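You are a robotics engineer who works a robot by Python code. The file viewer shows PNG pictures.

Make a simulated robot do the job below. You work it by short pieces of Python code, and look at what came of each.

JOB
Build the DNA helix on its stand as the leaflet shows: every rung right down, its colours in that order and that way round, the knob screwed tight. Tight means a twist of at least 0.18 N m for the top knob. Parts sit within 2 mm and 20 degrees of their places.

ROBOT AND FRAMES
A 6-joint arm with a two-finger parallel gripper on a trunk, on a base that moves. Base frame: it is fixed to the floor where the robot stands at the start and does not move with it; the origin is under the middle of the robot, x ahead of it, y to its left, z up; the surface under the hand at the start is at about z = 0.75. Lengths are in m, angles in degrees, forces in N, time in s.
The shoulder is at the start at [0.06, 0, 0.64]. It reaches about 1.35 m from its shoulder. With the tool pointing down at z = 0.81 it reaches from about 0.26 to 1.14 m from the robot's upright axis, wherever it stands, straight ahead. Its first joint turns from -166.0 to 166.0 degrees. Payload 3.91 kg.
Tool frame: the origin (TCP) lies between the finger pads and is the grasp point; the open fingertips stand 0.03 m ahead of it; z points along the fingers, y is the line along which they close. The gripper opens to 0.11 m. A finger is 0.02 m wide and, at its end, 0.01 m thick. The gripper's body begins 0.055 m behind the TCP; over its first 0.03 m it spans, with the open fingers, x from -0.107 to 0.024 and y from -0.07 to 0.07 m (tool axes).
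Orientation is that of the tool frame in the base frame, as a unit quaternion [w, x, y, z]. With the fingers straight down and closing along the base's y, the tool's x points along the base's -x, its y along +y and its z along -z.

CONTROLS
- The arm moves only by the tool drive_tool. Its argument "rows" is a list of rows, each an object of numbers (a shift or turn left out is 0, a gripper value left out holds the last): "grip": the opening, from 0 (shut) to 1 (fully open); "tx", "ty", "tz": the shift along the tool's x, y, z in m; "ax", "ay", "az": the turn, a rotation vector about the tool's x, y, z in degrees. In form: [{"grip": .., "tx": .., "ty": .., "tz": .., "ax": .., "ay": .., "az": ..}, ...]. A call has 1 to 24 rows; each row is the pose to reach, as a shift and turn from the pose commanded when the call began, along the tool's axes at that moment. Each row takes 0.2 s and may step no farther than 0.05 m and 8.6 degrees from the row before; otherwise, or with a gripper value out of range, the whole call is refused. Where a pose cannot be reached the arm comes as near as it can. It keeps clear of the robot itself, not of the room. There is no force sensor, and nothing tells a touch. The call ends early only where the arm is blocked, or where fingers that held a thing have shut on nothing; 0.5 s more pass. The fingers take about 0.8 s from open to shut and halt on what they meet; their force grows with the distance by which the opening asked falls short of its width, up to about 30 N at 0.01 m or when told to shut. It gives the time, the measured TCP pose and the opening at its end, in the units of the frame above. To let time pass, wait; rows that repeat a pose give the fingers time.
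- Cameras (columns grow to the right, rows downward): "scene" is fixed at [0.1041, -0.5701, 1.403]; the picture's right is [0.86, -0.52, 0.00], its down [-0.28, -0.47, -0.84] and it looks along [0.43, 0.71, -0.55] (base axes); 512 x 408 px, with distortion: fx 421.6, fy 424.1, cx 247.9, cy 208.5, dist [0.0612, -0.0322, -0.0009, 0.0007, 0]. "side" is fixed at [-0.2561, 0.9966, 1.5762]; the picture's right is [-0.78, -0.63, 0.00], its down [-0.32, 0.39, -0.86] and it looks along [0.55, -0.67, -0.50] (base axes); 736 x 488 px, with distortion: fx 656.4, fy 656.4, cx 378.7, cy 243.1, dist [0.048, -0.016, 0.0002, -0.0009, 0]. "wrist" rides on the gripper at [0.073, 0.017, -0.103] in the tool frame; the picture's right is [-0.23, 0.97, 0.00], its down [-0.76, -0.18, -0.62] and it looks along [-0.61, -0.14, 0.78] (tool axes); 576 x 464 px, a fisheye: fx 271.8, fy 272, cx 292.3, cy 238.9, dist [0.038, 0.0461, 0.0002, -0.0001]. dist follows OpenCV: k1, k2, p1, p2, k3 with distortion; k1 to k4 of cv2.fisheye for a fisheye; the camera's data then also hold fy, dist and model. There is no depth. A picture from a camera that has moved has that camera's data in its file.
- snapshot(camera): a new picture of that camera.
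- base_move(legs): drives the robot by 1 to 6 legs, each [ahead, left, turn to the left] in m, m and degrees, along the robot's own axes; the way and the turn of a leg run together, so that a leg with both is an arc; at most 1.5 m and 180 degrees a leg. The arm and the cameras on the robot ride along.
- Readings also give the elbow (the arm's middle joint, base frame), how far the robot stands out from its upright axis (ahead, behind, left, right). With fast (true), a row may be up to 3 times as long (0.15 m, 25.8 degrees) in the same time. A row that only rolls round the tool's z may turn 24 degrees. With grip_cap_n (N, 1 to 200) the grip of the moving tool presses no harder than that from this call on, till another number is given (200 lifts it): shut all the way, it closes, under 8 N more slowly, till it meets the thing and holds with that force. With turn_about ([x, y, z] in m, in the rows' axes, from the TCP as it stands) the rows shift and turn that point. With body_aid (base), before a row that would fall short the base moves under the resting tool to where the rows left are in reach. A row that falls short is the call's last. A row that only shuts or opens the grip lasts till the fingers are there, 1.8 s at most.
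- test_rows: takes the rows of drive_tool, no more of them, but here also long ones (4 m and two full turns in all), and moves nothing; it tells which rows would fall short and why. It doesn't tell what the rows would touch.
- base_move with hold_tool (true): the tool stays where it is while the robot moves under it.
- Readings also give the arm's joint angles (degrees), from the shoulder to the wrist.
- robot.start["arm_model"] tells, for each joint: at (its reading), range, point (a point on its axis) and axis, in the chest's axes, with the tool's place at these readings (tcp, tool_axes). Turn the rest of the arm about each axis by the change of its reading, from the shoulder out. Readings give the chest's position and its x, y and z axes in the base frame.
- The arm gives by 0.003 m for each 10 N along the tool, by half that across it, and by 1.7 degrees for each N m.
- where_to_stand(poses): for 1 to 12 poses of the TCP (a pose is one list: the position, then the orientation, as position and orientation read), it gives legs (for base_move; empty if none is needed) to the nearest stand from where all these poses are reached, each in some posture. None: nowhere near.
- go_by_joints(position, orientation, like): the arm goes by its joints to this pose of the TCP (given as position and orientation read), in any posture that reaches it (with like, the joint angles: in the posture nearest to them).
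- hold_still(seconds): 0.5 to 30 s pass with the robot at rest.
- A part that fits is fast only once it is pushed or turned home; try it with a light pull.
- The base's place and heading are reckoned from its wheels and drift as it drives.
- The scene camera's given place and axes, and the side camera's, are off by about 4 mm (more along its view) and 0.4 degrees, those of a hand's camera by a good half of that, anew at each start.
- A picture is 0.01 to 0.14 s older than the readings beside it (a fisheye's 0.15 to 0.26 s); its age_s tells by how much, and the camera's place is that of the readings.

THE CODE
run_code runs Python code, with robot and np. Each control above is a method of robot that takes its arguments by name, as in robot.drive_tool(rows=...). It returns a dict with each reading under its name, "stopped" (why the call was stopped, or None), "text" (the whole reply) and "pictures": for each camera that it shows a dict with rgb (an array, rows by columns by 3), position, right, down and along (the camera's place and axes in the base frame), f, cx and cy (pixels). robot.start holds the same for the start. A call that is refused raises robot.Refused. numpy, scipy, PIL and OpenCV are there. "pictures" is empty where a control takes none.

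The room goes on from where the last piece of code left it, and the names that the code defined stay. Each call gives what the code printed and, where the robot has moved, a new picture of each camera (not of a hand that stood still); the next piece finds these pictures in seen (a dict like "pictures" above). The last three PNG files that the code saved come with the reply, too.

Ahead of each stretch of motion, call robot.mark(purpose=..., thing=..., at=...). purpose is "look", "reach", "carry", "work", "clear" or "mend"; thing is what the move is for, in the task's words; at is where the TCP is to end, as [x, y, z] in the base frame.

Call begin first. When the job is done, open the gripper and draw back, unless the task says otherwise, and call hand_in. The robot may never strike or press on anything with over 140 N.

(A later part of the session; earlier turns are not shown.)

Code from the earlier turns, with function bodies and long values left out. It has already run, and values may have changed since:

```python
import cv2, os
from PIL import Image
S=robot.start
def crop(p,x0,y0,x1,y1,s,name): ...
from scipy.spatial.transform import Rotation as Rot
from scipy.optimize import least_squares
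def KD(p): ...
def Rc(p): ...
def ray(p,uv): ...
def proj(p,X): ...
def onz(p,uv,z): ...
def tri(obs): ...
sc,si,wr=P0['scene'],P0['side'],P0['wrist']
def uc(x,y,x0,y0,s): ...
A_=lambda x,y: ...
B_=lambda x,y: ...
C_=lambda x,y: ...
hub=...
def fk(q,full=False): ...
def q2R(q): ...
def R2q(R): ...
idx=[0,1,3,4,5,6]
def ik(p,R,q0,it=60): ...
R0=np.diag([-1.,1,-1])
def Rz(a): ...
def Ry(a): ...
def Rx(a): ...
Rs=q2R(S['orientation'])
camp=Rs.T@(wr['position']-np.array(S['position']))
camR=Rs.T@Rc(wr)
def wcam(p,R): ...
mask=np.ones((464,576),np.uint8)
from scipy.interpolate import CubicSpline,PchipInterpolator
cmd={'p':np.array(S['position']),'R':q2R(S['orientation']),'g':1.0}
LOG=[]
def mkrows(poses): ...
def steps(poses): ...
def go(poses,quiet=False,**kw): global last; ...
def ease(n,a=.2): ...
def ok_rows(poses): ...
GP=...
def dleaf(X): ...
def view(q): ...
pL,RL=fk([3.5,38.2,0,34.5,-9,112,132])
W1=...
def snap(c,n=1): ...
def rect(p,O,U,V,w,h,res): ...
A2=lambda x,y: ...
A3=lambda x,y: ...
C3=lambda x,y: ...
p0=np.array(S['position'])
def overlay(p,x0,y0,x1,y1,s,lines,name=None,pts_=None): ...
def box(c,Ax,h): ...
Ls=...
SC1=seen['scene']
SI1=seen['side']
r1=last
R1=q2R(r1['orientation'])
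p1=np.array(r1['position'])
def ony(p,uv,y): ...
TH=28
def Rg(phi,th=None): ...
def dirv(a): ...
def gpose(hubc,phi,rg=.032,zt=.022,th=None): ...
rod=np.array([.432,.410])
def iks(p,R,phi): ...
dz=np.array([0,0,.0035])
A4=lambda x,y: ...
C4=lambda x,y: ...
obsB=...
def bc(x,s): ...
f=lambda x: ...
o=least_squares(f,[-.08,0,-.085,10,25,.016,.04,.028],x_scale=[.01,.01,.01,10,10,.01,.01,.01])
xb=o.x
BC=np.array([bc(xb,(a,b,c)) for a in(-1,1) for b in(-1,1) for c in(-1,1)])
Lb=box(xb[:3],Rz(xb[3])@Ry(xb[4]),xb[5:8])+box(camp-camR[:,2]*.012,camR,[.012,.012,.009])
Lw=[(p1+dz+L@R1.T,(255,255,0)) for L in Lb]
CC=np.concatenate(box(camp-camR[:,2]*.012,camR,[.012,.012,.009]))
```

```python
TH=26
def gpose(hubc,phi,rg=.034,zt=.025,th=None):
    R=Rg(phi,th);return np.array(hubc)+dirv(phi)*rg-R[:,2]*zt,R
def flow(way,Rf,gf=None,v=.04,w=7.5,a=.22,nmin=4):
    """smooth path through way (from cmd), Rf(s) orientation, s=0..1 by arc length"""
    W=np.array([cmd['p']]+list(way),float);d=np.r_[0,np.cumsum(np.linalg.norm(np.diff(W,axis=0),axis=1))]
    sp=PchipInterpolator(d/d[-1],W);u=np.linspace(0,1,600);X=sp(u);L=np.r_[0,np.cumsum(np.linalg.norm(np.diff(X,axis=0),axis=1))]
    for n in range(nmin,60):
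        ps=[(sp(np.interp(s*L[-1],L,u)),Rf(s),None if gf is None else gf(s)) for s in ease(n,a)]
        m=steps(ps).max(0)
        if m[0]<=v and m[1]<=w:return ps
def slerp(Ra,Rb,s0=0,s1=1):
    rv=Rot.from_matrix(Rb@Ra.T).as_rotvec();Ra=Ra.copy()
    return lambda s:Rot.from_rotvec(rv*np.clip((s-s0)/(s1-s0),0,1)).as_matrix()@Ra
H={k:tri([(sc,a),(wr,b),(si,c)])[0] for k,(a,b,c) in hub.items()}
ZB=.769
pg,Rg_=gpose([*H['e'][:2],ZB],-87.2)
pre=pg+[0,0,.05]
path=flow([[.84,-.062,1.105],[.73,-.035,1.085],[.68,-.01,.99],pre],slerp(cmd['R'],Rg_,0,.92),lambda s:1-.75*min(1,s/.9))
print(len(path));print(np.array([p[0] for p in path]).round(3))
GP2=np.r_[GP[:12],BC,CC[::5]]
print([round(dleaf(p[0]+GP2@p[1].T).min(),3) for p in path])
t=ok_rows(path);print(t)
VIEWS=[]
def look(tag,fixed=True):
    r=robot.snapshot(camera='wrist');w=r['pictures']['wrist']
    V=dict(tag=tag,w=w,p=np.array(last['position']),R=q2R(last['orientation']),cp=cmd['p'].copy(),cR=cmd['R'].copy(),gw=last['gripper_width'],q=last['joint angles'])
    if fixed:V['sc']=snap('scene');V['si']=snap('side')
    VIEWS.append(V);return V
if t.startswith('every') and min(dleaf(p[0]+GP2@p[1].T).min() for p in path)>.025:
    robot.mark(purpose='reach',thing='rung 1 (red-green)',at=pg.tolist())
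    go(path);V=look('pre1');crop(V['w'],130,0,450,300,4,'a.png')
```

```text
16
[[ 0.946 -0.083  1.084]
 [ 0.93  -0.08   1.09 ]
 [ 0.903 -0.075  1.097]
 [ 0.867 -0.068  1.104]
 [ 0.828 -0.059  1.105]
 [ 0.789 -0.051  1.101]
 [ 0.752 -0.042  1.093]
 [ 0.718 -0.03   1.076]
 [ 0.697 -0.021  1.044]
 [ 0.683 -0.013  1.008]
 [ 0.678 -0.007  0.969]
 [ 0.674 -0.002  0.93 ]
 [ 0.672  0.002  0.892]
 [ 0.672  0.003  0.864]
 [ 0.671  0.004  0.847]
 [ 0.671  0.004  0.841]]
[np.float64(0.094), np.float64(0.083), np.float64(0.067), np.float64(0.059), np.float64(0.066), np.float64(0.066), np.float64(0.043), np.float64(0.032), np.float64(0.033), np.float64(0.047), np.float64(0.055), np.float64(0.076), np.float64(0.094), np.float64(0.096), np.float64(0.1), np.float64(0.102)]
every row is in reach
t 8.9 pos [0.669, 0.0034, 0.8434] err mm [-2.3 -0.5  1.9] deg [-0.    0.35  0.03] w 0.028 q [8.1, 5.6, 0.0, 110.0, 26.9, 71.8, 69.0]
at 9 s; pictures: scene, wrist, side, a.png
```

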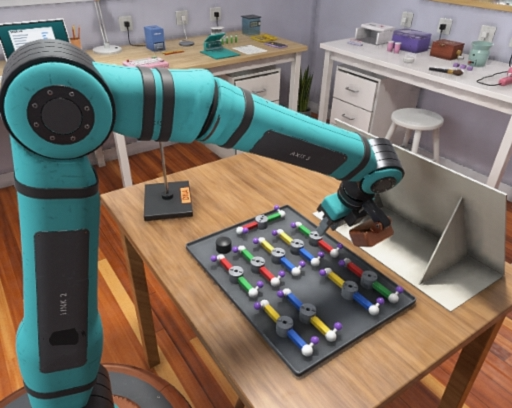

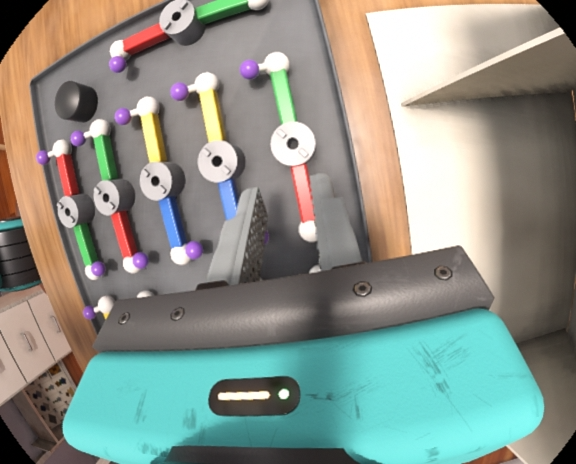

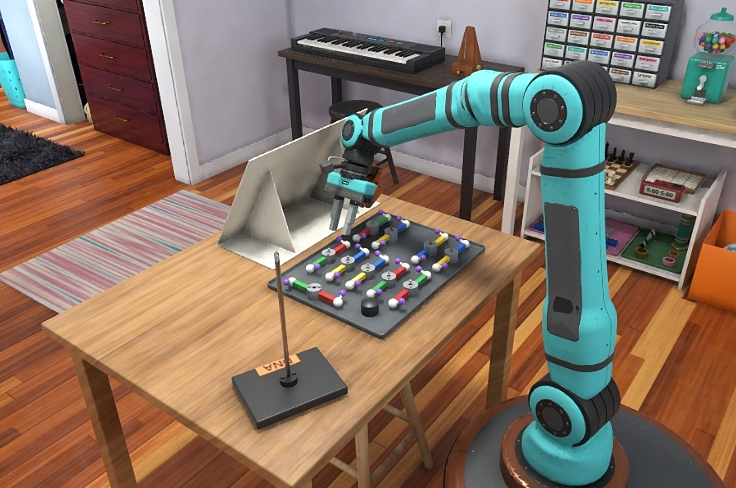

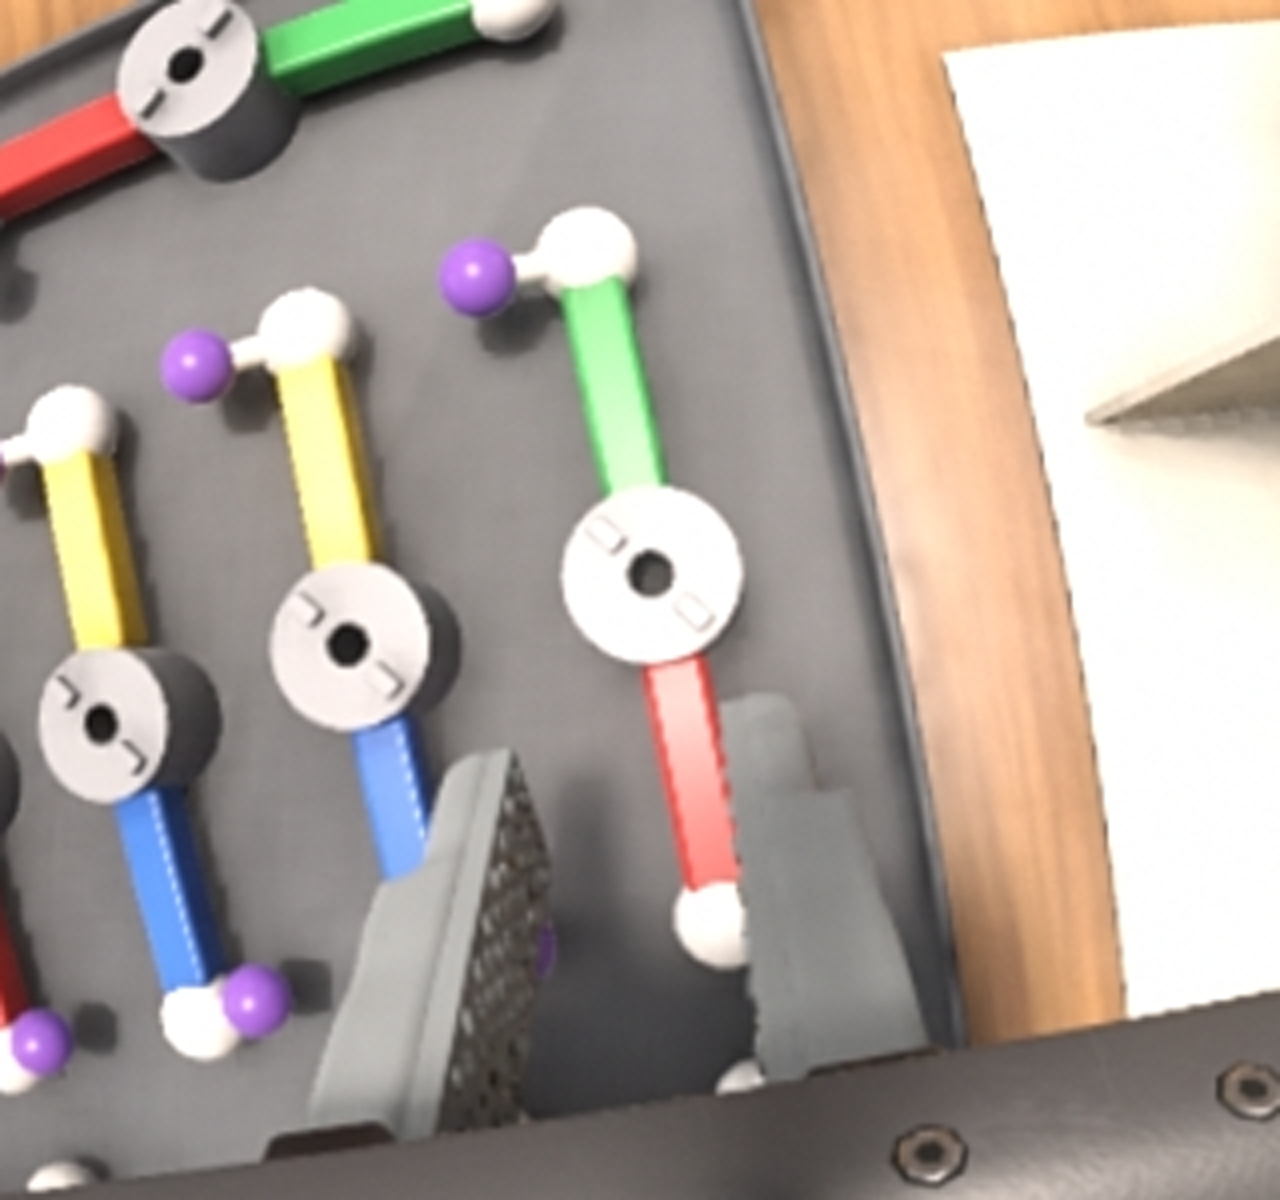

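```python
from scipy.ndimage import map_coordinates
r=robot.snapshot(camera='wrist');print(r['text']);w=r['pictures']['wrist']
for ww,pp,RR in((wr,p0,Rs),(W1,p1,R1),(V['w'],V['p'],V['R']),(w,V['p'],V['R'])):
    print(RR.T@(ww['position']-pp),np.degrees(Rot.from_matrix(RR.T@Rc(ww)@camR.T).as_rotvec()))
def samp(img,uv):return map_coordinates(img,[uv[...,1],uv[...,0]],order=1,mode='nearest')
def purp(p):
    a=p['rgb'].astype(float);return (np.minimum(a[...,2]-a[...,1],2.2*(a[...,0]-a[...,1])))
def blobs(p):
    m=purp(p);n,lab,st,cen=cv2.connectedComponentsWithStats((m>30).astype(np.uint8));out=[]
    for i in range(1,n):
        if st[i,4]<8:continue
        mm=cv2.dilate((lab==i).astype(np.uint8),np.ones((3,3)))>0
        wgt=np.clip((m-8)/45,0,1)*mm;yy,xx=np.nonzero(wgt);ww=wgt[yy,xx]
        out.append((xx@ww/ww.sum(),yy@ww/ww.sum(),ww.sum()))
    return np.array(out)
def circ(c,r,R=np.eye(3),n=48):
    a=np.linspace(0,2*np.pi,n+1);return np.array(c)+(np.c_[np.cos(a),np.sin(a),0*a]*r)@R.T
def areaS(p,X,r):
    d=X-p['position'];d/=np.linalg.norm(d);u=np.cross(d,[.3,.5,.1]);u/=np.linalg.norm(u)
    return cv2.contourArea(proj(p,circ(X,r,np.c_[u,np.cross(d,u),d])).astype(np.float32))
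def fitcirc(p,c,r,dr,sign,R=np.eye(3),img=None,it=3,n=72,fixr=False):
    """circle in plane through c; sign=+1: brighter outside"""
    if img is None:img=p['rgb'].astype(float).min(2)
    c=np.array(c,float);a=np.linspace(0,2*np.pi,n,endpoint=False);U=np.c_[np.cos(a),np.sin(a)]
    for _ in range(it):
        rr=r+np.linspace(-dr,dr,41);X=c+(rr[None,:,None]*U[:,None,:])@R[:,:2].T
        uv=proj(p,X.reshape(-1,3)).reshape(n,41,2)
        I=map_coordinates(img,[uv[...,1],uv[...,0]],order=3,mode='nearest');G=sign*np.gradient(I,axis=1)
        Gm=G.max(1);W=np.clip(G-.5*Gm[:,None],0,None)+1e-9;re=(W*rr).sum(1)/W.sum(1)
        k=Gm>.4*np.median(Gm);Q=U[k]*re[k,None]
        o=least_squares(lambda x:np.linalg.norm(Q-x[:2],axis=1)-(r if fixr else x[2]),[0,0,r],loss='cauchy',f_scale=.00015,x_scale=.001)
        c=c+R[:,:2]@o.x[:2];r=r if fixr else o.x[2];dr=max(dr*.6,min(dr,.0016))
    return c,r,np.median(np.abs(o.fun))
yaw={k:92.8 for k in H};yaw['f']=2.
V0=dict(tag='start',w=wr,p=p0,R=Rs,sc=sc,si=si);VL=dict(tag='leaf',w=W1,p=p1,R=R1,sc=SC1,si=SI1)
OBS=[]
for nm,p in(('sc',sc),('si',si),('w0',wr),('w2',V['w'])):
    B=blobs(p)
    for k in H:
        zo=0 if nm[0]=='s' else -.002
        for s in(0,1):
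            X=H[k]+dirv(yaw[k]+18+180*s)*.0655+[0,0,zo];u=proj(p,X);d=np.linalg.norm(B[:,:2]-u,axis=1);i=d.argmin()
            ar=B[i,2]/areaS(p,X,.007)
            if d[i]<7 and .8<ar<1.6 and B[i,1]>8:OBS.append((nm,k,s,B[i,:2]))
        u=proj(p,H[k])
        if 5<u[0]<570 and 20<u[1]<460 and (nm[0]=='s' or mask[int(u[1]),int(u[0])]):
            c,r_,e=fitcirc(p,H[k]+[0,0,zo],.016,.005,-1);c2,r2,e2=fitcirc(p,c,.004,.0025,1)
            if nm[0]=='w':print(nm,k,c,round(r_,4),((c2-c)*1e3).round(2),round(r2,4),round(e*1e3,2))
            OBS.append((nm,k,2,proj(p,c)))
print(len(OBS))
```

```text
taken
[ 0.0737  0.0159 -0.1019] [0. 0. 0.]
[ 0.0721  0.0178 -0.1016] [-0.093  -0.2316  0.0972]
[ 0.0706  0.0177 -0.1022] [-0.1939 -0.1379  0.12  ]
[ 0.0706  0.0177 -0.1022] [-0.1939 -0.1379  0.12  ]
w0 a [0.4417 0.0366 0.7821] 0.0158 [-0.05 -0.07  0.  ] 0.0039 0.09
w0 b [0.4982 0.0394 0.7823] 0.0158 [ 0.03 -0.03  0.  ] 0.0038 0.1
w0 c [0.5547 0.0422 0.7822] 0.0158 [-0.05  0.08  0.  ] 0.0038 0.13
w0 d [0.6104 0.0458 0.7826] 0.0157 [0.   0.08 0.  ] 0.0037 0.09
w0 e [0.6673 0.0478 0.7822] 0.0158 [ 0.01 -0.01  0.  ] 0.0034 0.12
w0 f [0.5933 0.172  0.7825] 0.0158 [-0.03  0.01  0.  ] 0.0038 0.15
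w0 g [ 0.4496 -0.1323  0.7809] 0.0159 [0.07 0.06 0.  ] 0.0038 0.12
w0 h [ 0.5063 -0.129   0.7812] 0.0158 [ 0.01 -0.14  0.  ] 0.0037 0.09
w0 i [ 0.6197 -0.1234  0.7813] 0.016 [-0.39  0.02  0.  ] 0.0036 0.15
w0 j [ 0.6761 -0.1205  0.7811] 0.0158 [-0.02  0.11  0.  ] 0.0035 0.14
w2 a [0.4452 0.0361 0.7821] 0.0155 [0.53 0.04 0.  ] 0.004 0.81
w2 b [0.4966 0.0419 0.7823] 0.0127 [2.57 0.14 0.  ] 0.0038 0.74
w2 c [0.5625 0.0429 0.7822] 0.0151 [-0.03 -0.03  0.  ] 0.0038 0.07
w2 d [0.6163 0.0462 0.7826] 0.015 [-0.05 -0.04  0.  ] 0.0039 0.07
w2 e [0.6709 0.048  0.7822] 0.0151 [-0.04  0.    0.  ] 0.0039 0.05
91
at 9 s; pictures: none, as the robot has not moved
```

```python
def tool_from(w):
    R=Rc(w)@camR0.T;return w['position']-R@camp0,R
camp0=np.array([.0725,.017,-.1025])
Ms=[RR.T@Rc(ww) for ww,RR in((wr,Rs),(W1,R1),(V['w'],V['R']))];camR0=Rot.from_matrix(Ms).mean().as_matrix();print(camR0.T)
cm=[(p0,Rs),(pL,RL),(V['cp'],V['cR'])]
for ww,(cp,cR) in zip((wr,W1,V['w']),cm):
    p,R=tool_from(ww);print(p,((p-cp)*1e3).round(1),np.degrees(Rot.from_matrix(R@cR.T).as_rotvec()).round(2))
for rr in [S]+LOG:
    CH=np.array(rr['chest position']);CA=np.array(rr['chest axes']).T
    p,R=fk(rr['joint angles']);print('fk',p,rr['position'],CH,CA[:,2])
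CH=np.array(S['chest position']); CA=np.array(S['chest axes']).T
def tcam(w,cp=None,cR=None):
    c=dict(w);M=camR0 if cR is None else cR;c.update(position=camp0 if cp is None else cp,right=M[:,0],down=M[:,1],along=M[:,2]);return c
def fing(gw):return box([0,gw/2+.005,-.0125],np.eye(3),[.01,.005,.0425])+box([0,-gw/2-.005,-.0125],np.eye(3),[.01,.005,.0425])
overlay(tcam(wr),100,140,520,340,3,fing(.1097),'a.png')
overlay(tcam(V['w']),190,160,380,300,7,fing(.028),'b.png')
Image.fromarray(np.hstack([overlay(wr,140,190,220,300,8,[]),overlay(wr,370,150,450,260,8,[])])).save('c.png')
```

```text
[[-0.2278  0.9737  0.0002]
 [-0.7616 -0.1781 -0.6231]
 [-0.6067 -0.1421  0.7821]]
[0.5793 0.1268 1.0822] [-1.4 -1.2 -0.8] [-0.1   0.12  0.07]
[ 0.9502 -0.0851  1.0834] [-0.9 -1.5  1.4] [-0.31  0.01  0.15]
[0.6699 0.0019 0.8423] [-1.5 -2.   0.8] [-0.01  0.28 -0.06]
fk [0.5779 0.1279 1.0853] [0.5807, 0.128, 1.083] [0.062  0.001  0.6395] [0.0025 0.0004 1.    ]
fk [ 0.9466 -0.0858  1.0856] [0.9502, -0.084, 1.084] [ 0.0631 -0.0003  0.6392] [ 0.0058 -0.0003  1.    ]
fk [0.6672 0.002  0.8451] [0.669, 0.0034, 0.8434] [ 0.0621 -0.0003  0.6387] [ 0.0034 -0.0003  1.    ]
at 9 s; pictures: a.png, b.png, c.png
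```

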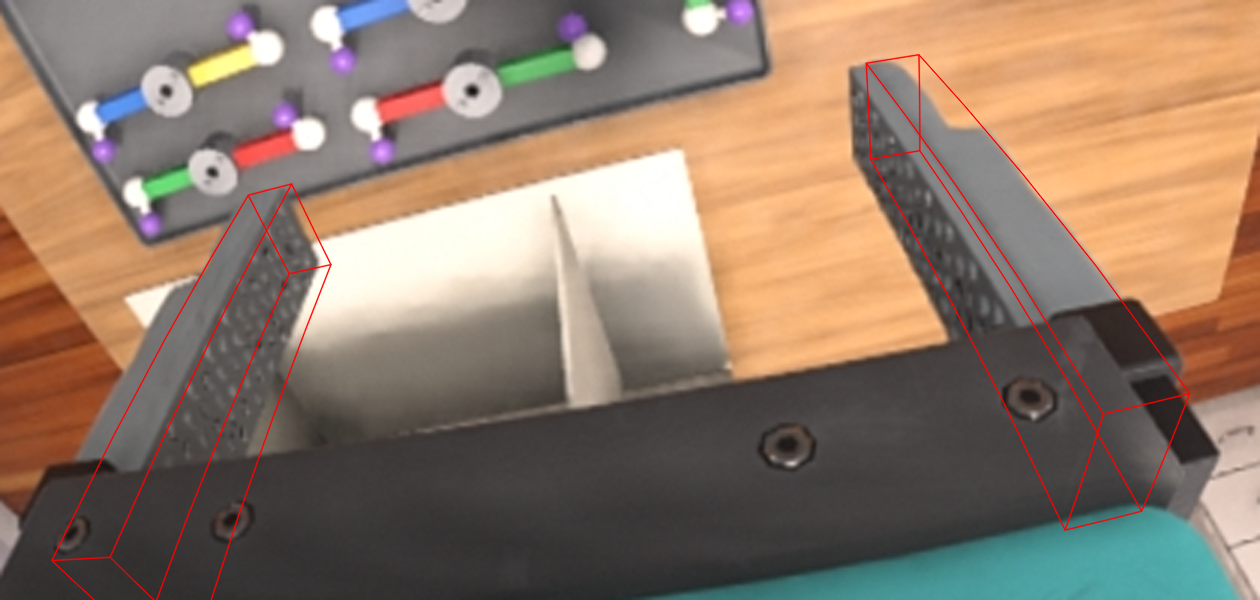

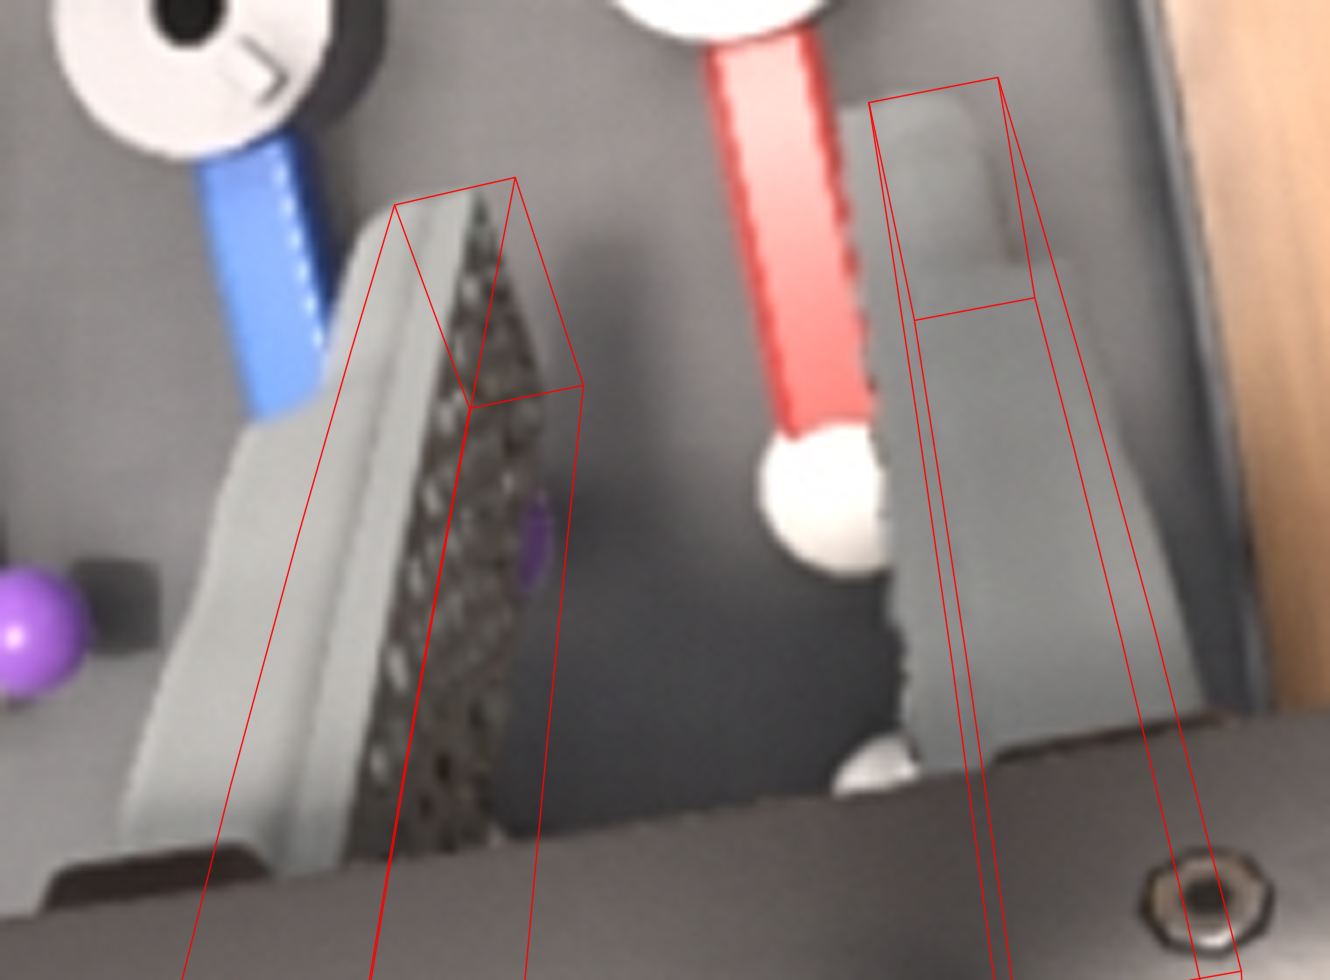

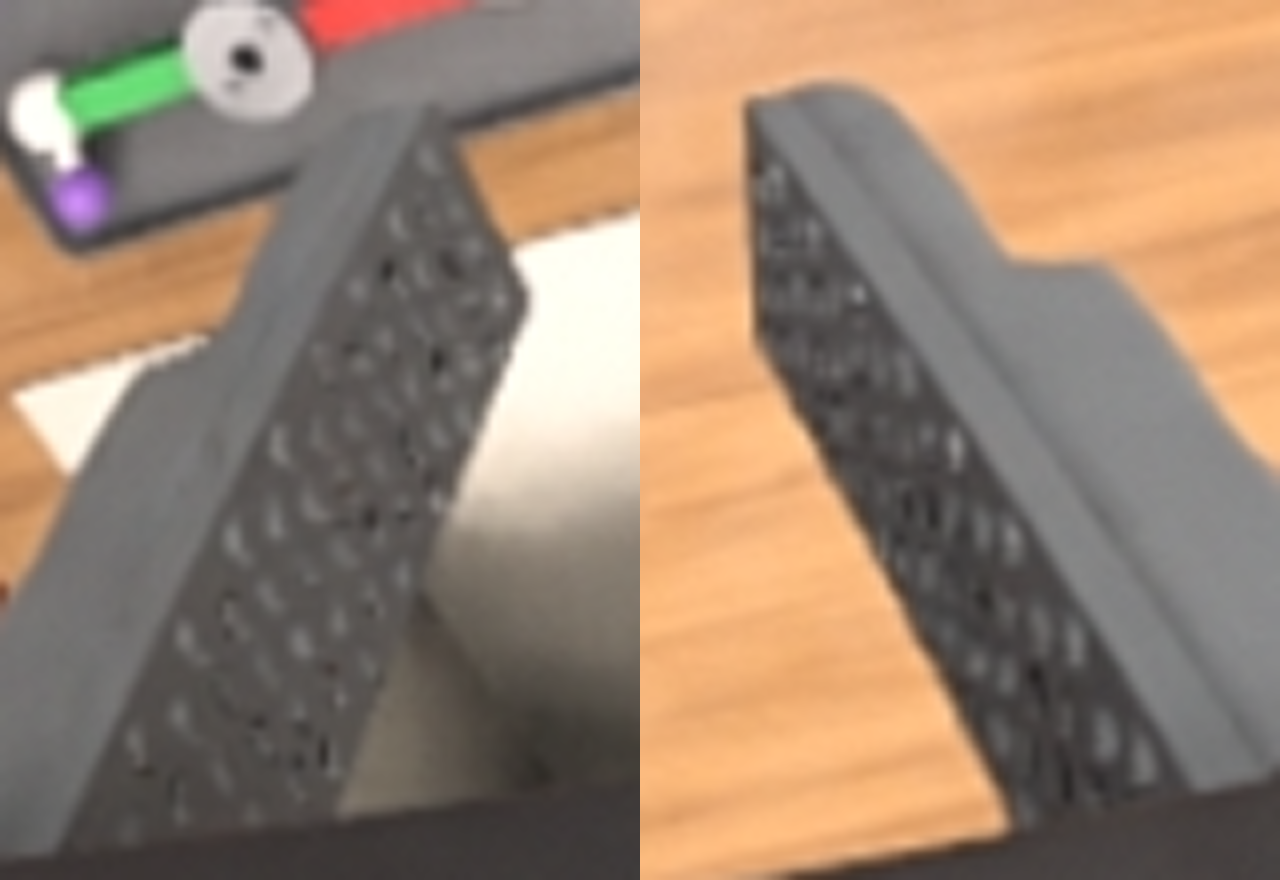

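```python
OBS=[o for o in OBS if not(o[0]=='w2' and o[2]==2 and o[1] in 'ab')]
OBS=[o for o in OBS if not(o[0][0]=='s' and o[2]==2)]+[('sc',k,2,np.array(hub[k][0])) for k in hub]+[('si',k,2,np.array(hub[k][2])) for k in hub]
D_=lambda x,y:uc(x,y,130,0,4)
OBS+=[('w2','f',2,np.array(D_(185,64)))]
for k,u in(('a',(67.5,211.5)),('b',(106,198))):
    c,_,_=fitcirc(V['w'],onz(V['w'],u,.778),.004,.002,1);OBS.append(('w2',k,2,proj(V['w'],c)))
Lf=lambda x,y:uc(x,y,140,190,8);Rf_=lambda x,y:uc(x-640,y,370,150,8);Mf=lambda x,y:uc(x,y,190,160,7)
FP=[(1,-.1097,Lf(432,102)),(-1,-.1097,Lf(532,300)),(1,.1097,Rf_(745,100)),(-1,.1097,Rf_(755,340)),(1,-.028,Mf(478,190)),(-1,-.028,Mf(548,400)),(1,.028,Mf(836,108))]
FE=[(1,-.1097,Lf(62,848)),(1,-.1097,Lf(250,430)),(-1,-.1097,Lf(338,810)),(-1,-.1097,Lf(420,570)),(1,.1097,Rf_(1188,785)),(1,.1097,Rf_(960,400)),(-1,.1097,Rf_(1010,828)),(1,-.028,Mf(338,868)),(-1,-.028,Mf(492,840)),(1,.028,Mf(915,770))]
FX=[('si',0,[0,.06,.03],proj(si,p0+Rs@[0,.06,.03])+[.6,-1.7]),('sc',0,[0,-.06,.03],proj(sc,p0+Rs@[0,-.06,.03])+[1,-2.3]),('sc',0,[0,.06,.03],proj(sc,p0+Rs@[0,.06,.03])+[.8,-2.4]),
('sc',1,[0,-.06,.03],proj(sc,p1+R1@[0,-.06,.03])+[1.3,-1.7]),('si',1,[0,-.06,.03],proj(si,p1+R1@[0,-.06,.03])+[.3,-1.])]
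def meanpose(Vw):
    p,R=tool_from(Vw['w']);return (p+Vw['p'])/2,Rot.from_matrix([R,Vw['R']]).mean().as_matrix()
def rv(x):return Rot.from_rotvec(np.radians(x)).as_matrix()
def adj(p,x):
    c=dict(p);M=Rc(p);c['position']=p['position']+M@x[:3]/1e3;M=M@rv(x[3:6]);c.update(right=M[:,0],down=M[:,1],along=M[:,2]);return c
def mount(tc,p,R):
    c=dict(tc);M=R@Rc(tc);c.update(position=p+R@tc['position'],right=M[:,0],down=M[:,1],along=M[:,2]);return c
VS=[V0,VL,V];MP=[meanpose(v) for v in VS];keys=list(H)
def unpack(x):
    cs={'sc':adj(sc,x[0:6]),'si':adj(si,x[6:12])};tc=adj(tcam(wr),x[12:18]);TP=[]
    for i,(p,R) in enumerate(MP):
        d=x[18+6*i:24+6*i];TP.append((p+d[:3]/1e3,rv(d[3:])@R));cs['w%d'%i]=mount(tc,*TP[-1])
    g_=x[36:43];Rn={k:(np.r_[H[k][:2]+x[43+3*i:45+3*i]/1e3,.78+g_[0]/1e3],yaw[k]+x[45+3*i]) for i,k in enumerate(keys)}
    return cs,tc,TP,g_,Rn
def resid(x,parts=False):
    cs,tc,TP,g_,Rn=unpack(x);a=[];b=[];c=[]
    for nm,k,s,u in OBS:
        h,y=Rn[k];X=h if s==2 else h+dirv(y+18+180*s)*(.0655+g_[1]/1e3)+[0,0,g_[2]/1e3]
        a+=list((proj(cs[nm],X)-u)/.2)
    hx=.01+g_[3]/1e3;zt=.03+g_[4]/1e3
    for sx,gw,u in FP:b+=list((proj(tc,[sx*hx,gw/2+np.sign(gw)*g_[5+(abs(gw)<.05)]/1e3,zt])-u)/.5)
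    for sx,gw,u in FE:
        d=ray(tc,u);n=np.cross(np.array([sx*hx,gw/2+np.sign(gw)*g_[5+(abs(gw)<.05)]/1e3,0])-tc['position'],[0,0,1]);b.append(272*d@n/np.linalg.norm(n)/.5)
    for nm,i,X,u in FX:c+=list((proj(cs[nm],TP[i][0]+TP[i][1]@X)-u)/.6)
    pr=np.r_[x[:12]/np.tile([4,4,8,.4,.4,.4],2),x[12:18]/[2.5,2.5,4,.25,.25,.25],x[18:36]/np.tile([.7,.7,.7,.1,.1,.1],3),g_[3:7]/[.4,.4,.3,.3]]
    return (a,b,c,pr) if parts else np.r_[a,b,c,pr]
o=least_squares(resid,np.zeros(73),loss='soft_l1',f_scale=2);xB=o.x
print(xB[:36].reshape(-1,6).round(2),xB[36:43].round(2));print([np.sqrt(np.mean(np.square(v))).round(2) for v in resid(xB,True)])
print('sd',np.sqrt(np.diag(np.linalg.inv(o.jac.T@o.jac)))[[12,13,14,15,16,17,36]].round(2))
cs,TC,TP,g_,RN=unpack(xB)
for k in RN:print(k,RN[k])
print([(o_[0],o_[1],o_[2],e.round(1)) for o_,e in zip(OBS,np.array(resid(xB,True)[0]).reshape(-1,2)) if np.abs(e).max()>2.5])
print(np.round(resid(xB,True)[1],1),np.round(resid(xB,True)[2],1))
```

```text
[[-2.42  1.63  0.55 -0.35  0.08 -0.2 ]
 [-0.96  4.82  0.21 -0.01 -0.05  0.24]
 [ 2.44  0.42 -4.66 -0.1   0.13 -0.01]
 [ 0.44  0.18 -0.36 -0.   -0.03  0.02]
 [ 0.02  0.02 -0.57 -0.01 -0.01 -0.  ]
 [-0.36 -0.29  1.54  0.04  0.04  0.03]] [-3.96  0.6   0.11 -0.2  -0.58  0.83  0.56]
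[np.float64(0.75), np.float64(1.25), np.float64(0.72), np.float64(0.82)]
sd [0.21 0.41 0.84 0.1  0.09 0.08 1.09]
a (array([0.4406, 0.0385, 0.776 ]), np.float64(92.30837318572952))
b (array([0.4985, 0.0415, 0.776 ]), np.float64(92.29625968997829))
c (array([0.5562, 0.0445, 0.776 ]), np.float64(92.3394724148214))
d (array([0.6137, 0.0481, 0.776 ]), np.float64(92.23566073810461))
e (array([0.6721, 0.0501, 0.776 ]), np.float64(92.23916161863534))
f (array([0.596 , 0.1776, 0.776 ]), np.float64(1.701006351012515))
g (array([ 0.4492, -0.1333,  0.776 ]), np.float64(92.2307679199125))
h (array([ 0.5072, -0.1304,  0.776 ]), np.float64(92.13943206070886))
i (array([ 0.623 , -0.1246,  0.776 ]), np.float64(92.3277736388705))
j (array([ 0.6809, -0.1217,  0.776 ]), np.float64(92.12955346869168))
[('si', 'c', 0, array([ 0.1, -4. ])), ('si', 'd', 0, array([-0.3, -3.4]))]
[ 0.1 -0.9  0.4  0.7 -0.6 -0.1  0.3  1.   0.5 -0.8 -0.3 -4.4  0.2  0.9  2.  -1.2  0.2 -1.6 -0.5  2.2 -0.6 -0.3  0.3  0.3] [ 0.8 -0.4 -0.1 -1.1  0.  -1.1 -0.1 -1.1  0.5 -0.6]
at 9 s; pictures: none, as the robot has not moved
```

```python
def WC(Vw,p=None,R=None):
    if p is None:p,R=meanpose(Vw)
    c=mount(TC,p,R);c['rgb']=Vw['w']['rgb'];return c
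def FC(Vw,n):
    c=dict(cs[n]);c['rgb']=Vw[n]['rgb'];return c
HH=.023
def sph(p,X,r):
    d=X-p['position'];d/=np.linalg.norm(d);u=np.cross(d,[.3,.5,.1]);u/=np.linalg.norm(u);return circ(X,r,np.c_[u,np.cross(d,u),d])
def rungL(p,h,y,R=None):
    R=Rz(y) if R is None else R;c=h-R[:,2]*HH/2
    L=[circ(h,.016,R),circ(h,.004,R),circ(h-R[:,2]*HH,.016,R)]
    for s in(1,-1):
        L+=box(c+R[:,0]*s*.037,R,[.022,.006,.004])+[sph(p,c+R[:,0]*s*.066,.009),sph(p,h+R@dirv(18)*s*.066,.007)]
    return L
c2=WC(V,*TP[2]);L=sum([rungL(c2,*RN[k]) for k in 'cdef'],[])
overlay(c2,130,0,330,270,5,L,'a.png')
Lb=box(xb[:3],Rz(xb[3])@Ry(xb[4]),xb[5:8])+box(camp-camR[:,2]*.012,camR,[.012,.012,.009])+fing(.028)
Lw=[(TP[2][0]+L@TP[2][1].T,(255,255,0)) for L in Lb]
Image.fromarray(np.vstack([np.hstack([overlay(FC(V,'sc'),305,170,405,260,6,l),overlay(FC(V,'si'),300,150,400,240,6,l)]) for l in(Lw,[])])).save('b.png')
crop(c2,35,70,125,140,12,'c.png')
print(TP[2][0]-cmd['p'],np.degrees(Rot.from_matrix(TP[2][1]@cmd['R'].T).as_rotvec()))
```

```text
[-0.0023 -0.0016  0.0029] [0.0307 0.3557 0.0168]
at 9 s; pictures: a.png, b.png, c.png
```

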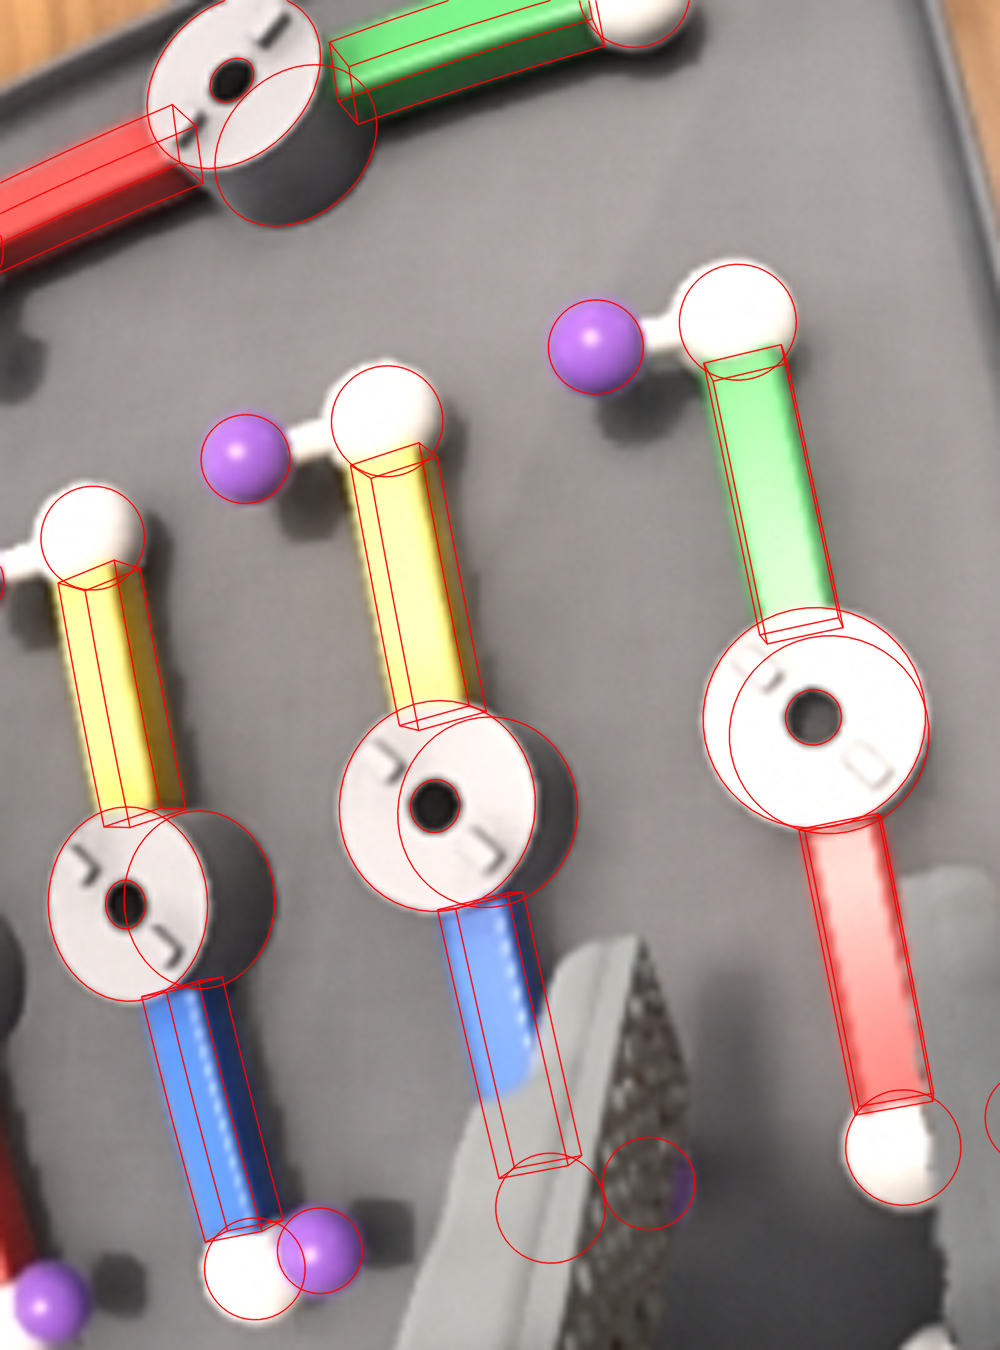

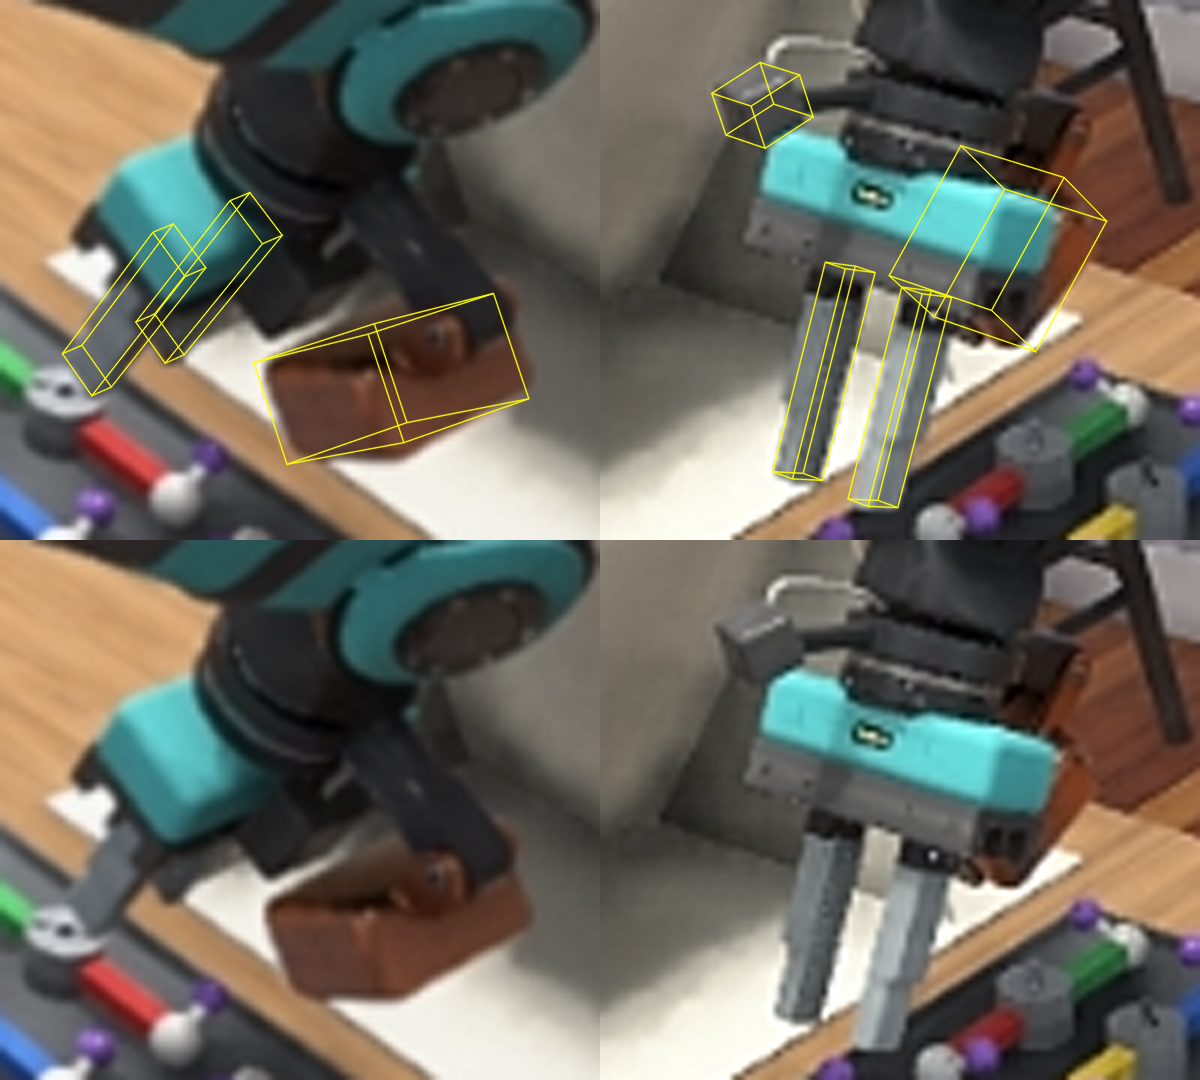

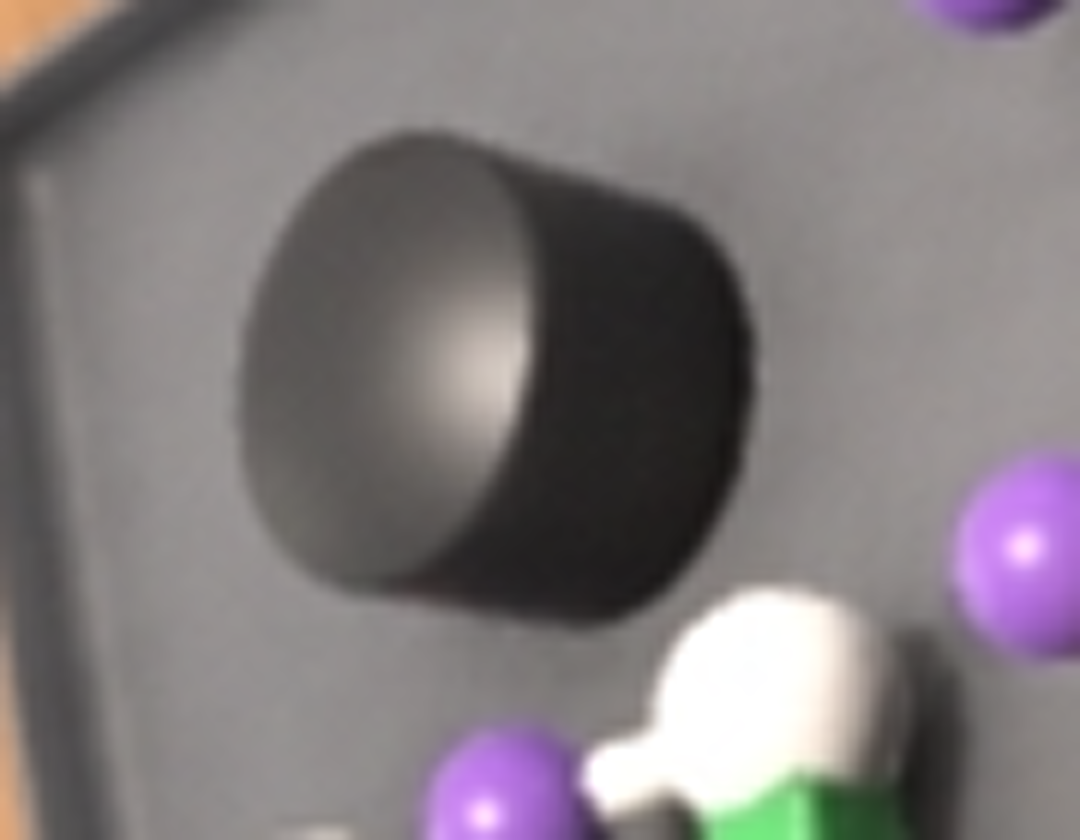

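```python
cmd['p']=TP[2][0].copy();cmd['R']=rv([0,.25,0])@cmd['R']
def barc(h):return h-[0,0,HH/2]
def descend(pg,Rg_,g1=None,n=6):
    a=cmd['p'].copy();Rf=slerp(cmd['R'],Rg_,0,.6);g0=cmd['g'];ps=[]
    for s in ease(n,.35):
        k=min(1,s/.65);ps.append((np.r_[a[:2]+(pg-a)[:2]*k,a[2]+(pg-a)[2]*s],Rf(s),None if g1 is None else g1))
    return ps
pg,Rg_=gpose(barc(RN['e'][0]),RN['e'][1]-180)
robot.mark(purpose='reach',thing='rung 1 (red-green)',at=pg.tolist())
go(descend(pg,Rg_)+[(pg,Rg_,0.)])
Vg=look('grip1');crop(Vg['w'],180,0,380,280,4,'a.png')
crop(Vg['sc'],290,180,410,290,7,'b.png')
pm,Rm=tool_from(Vg['w']);print('cam-derived',((pm-cmd['p'])*1e3).round(1),np.degrees(Rot.from_matrix(Rm@cmd['R'].T).as_rotvec()).round(2))
```

```text
t 11.0 pos [0.6739, 0.0055, 0.7864] err mm [ 0.   0.3 -0.6] deg [ 0.09 -0.29  0.11] w 0.0108 q [7.8, 8.1, 0.0, 113.6, 28.5, 65.7, 66.2]
cam-derived [ 0.  -0.3 -1.9] [ 0.07 -0.31  0.01]
at 11 s; pictures: scene, wrist, side, a.png, b.png
```

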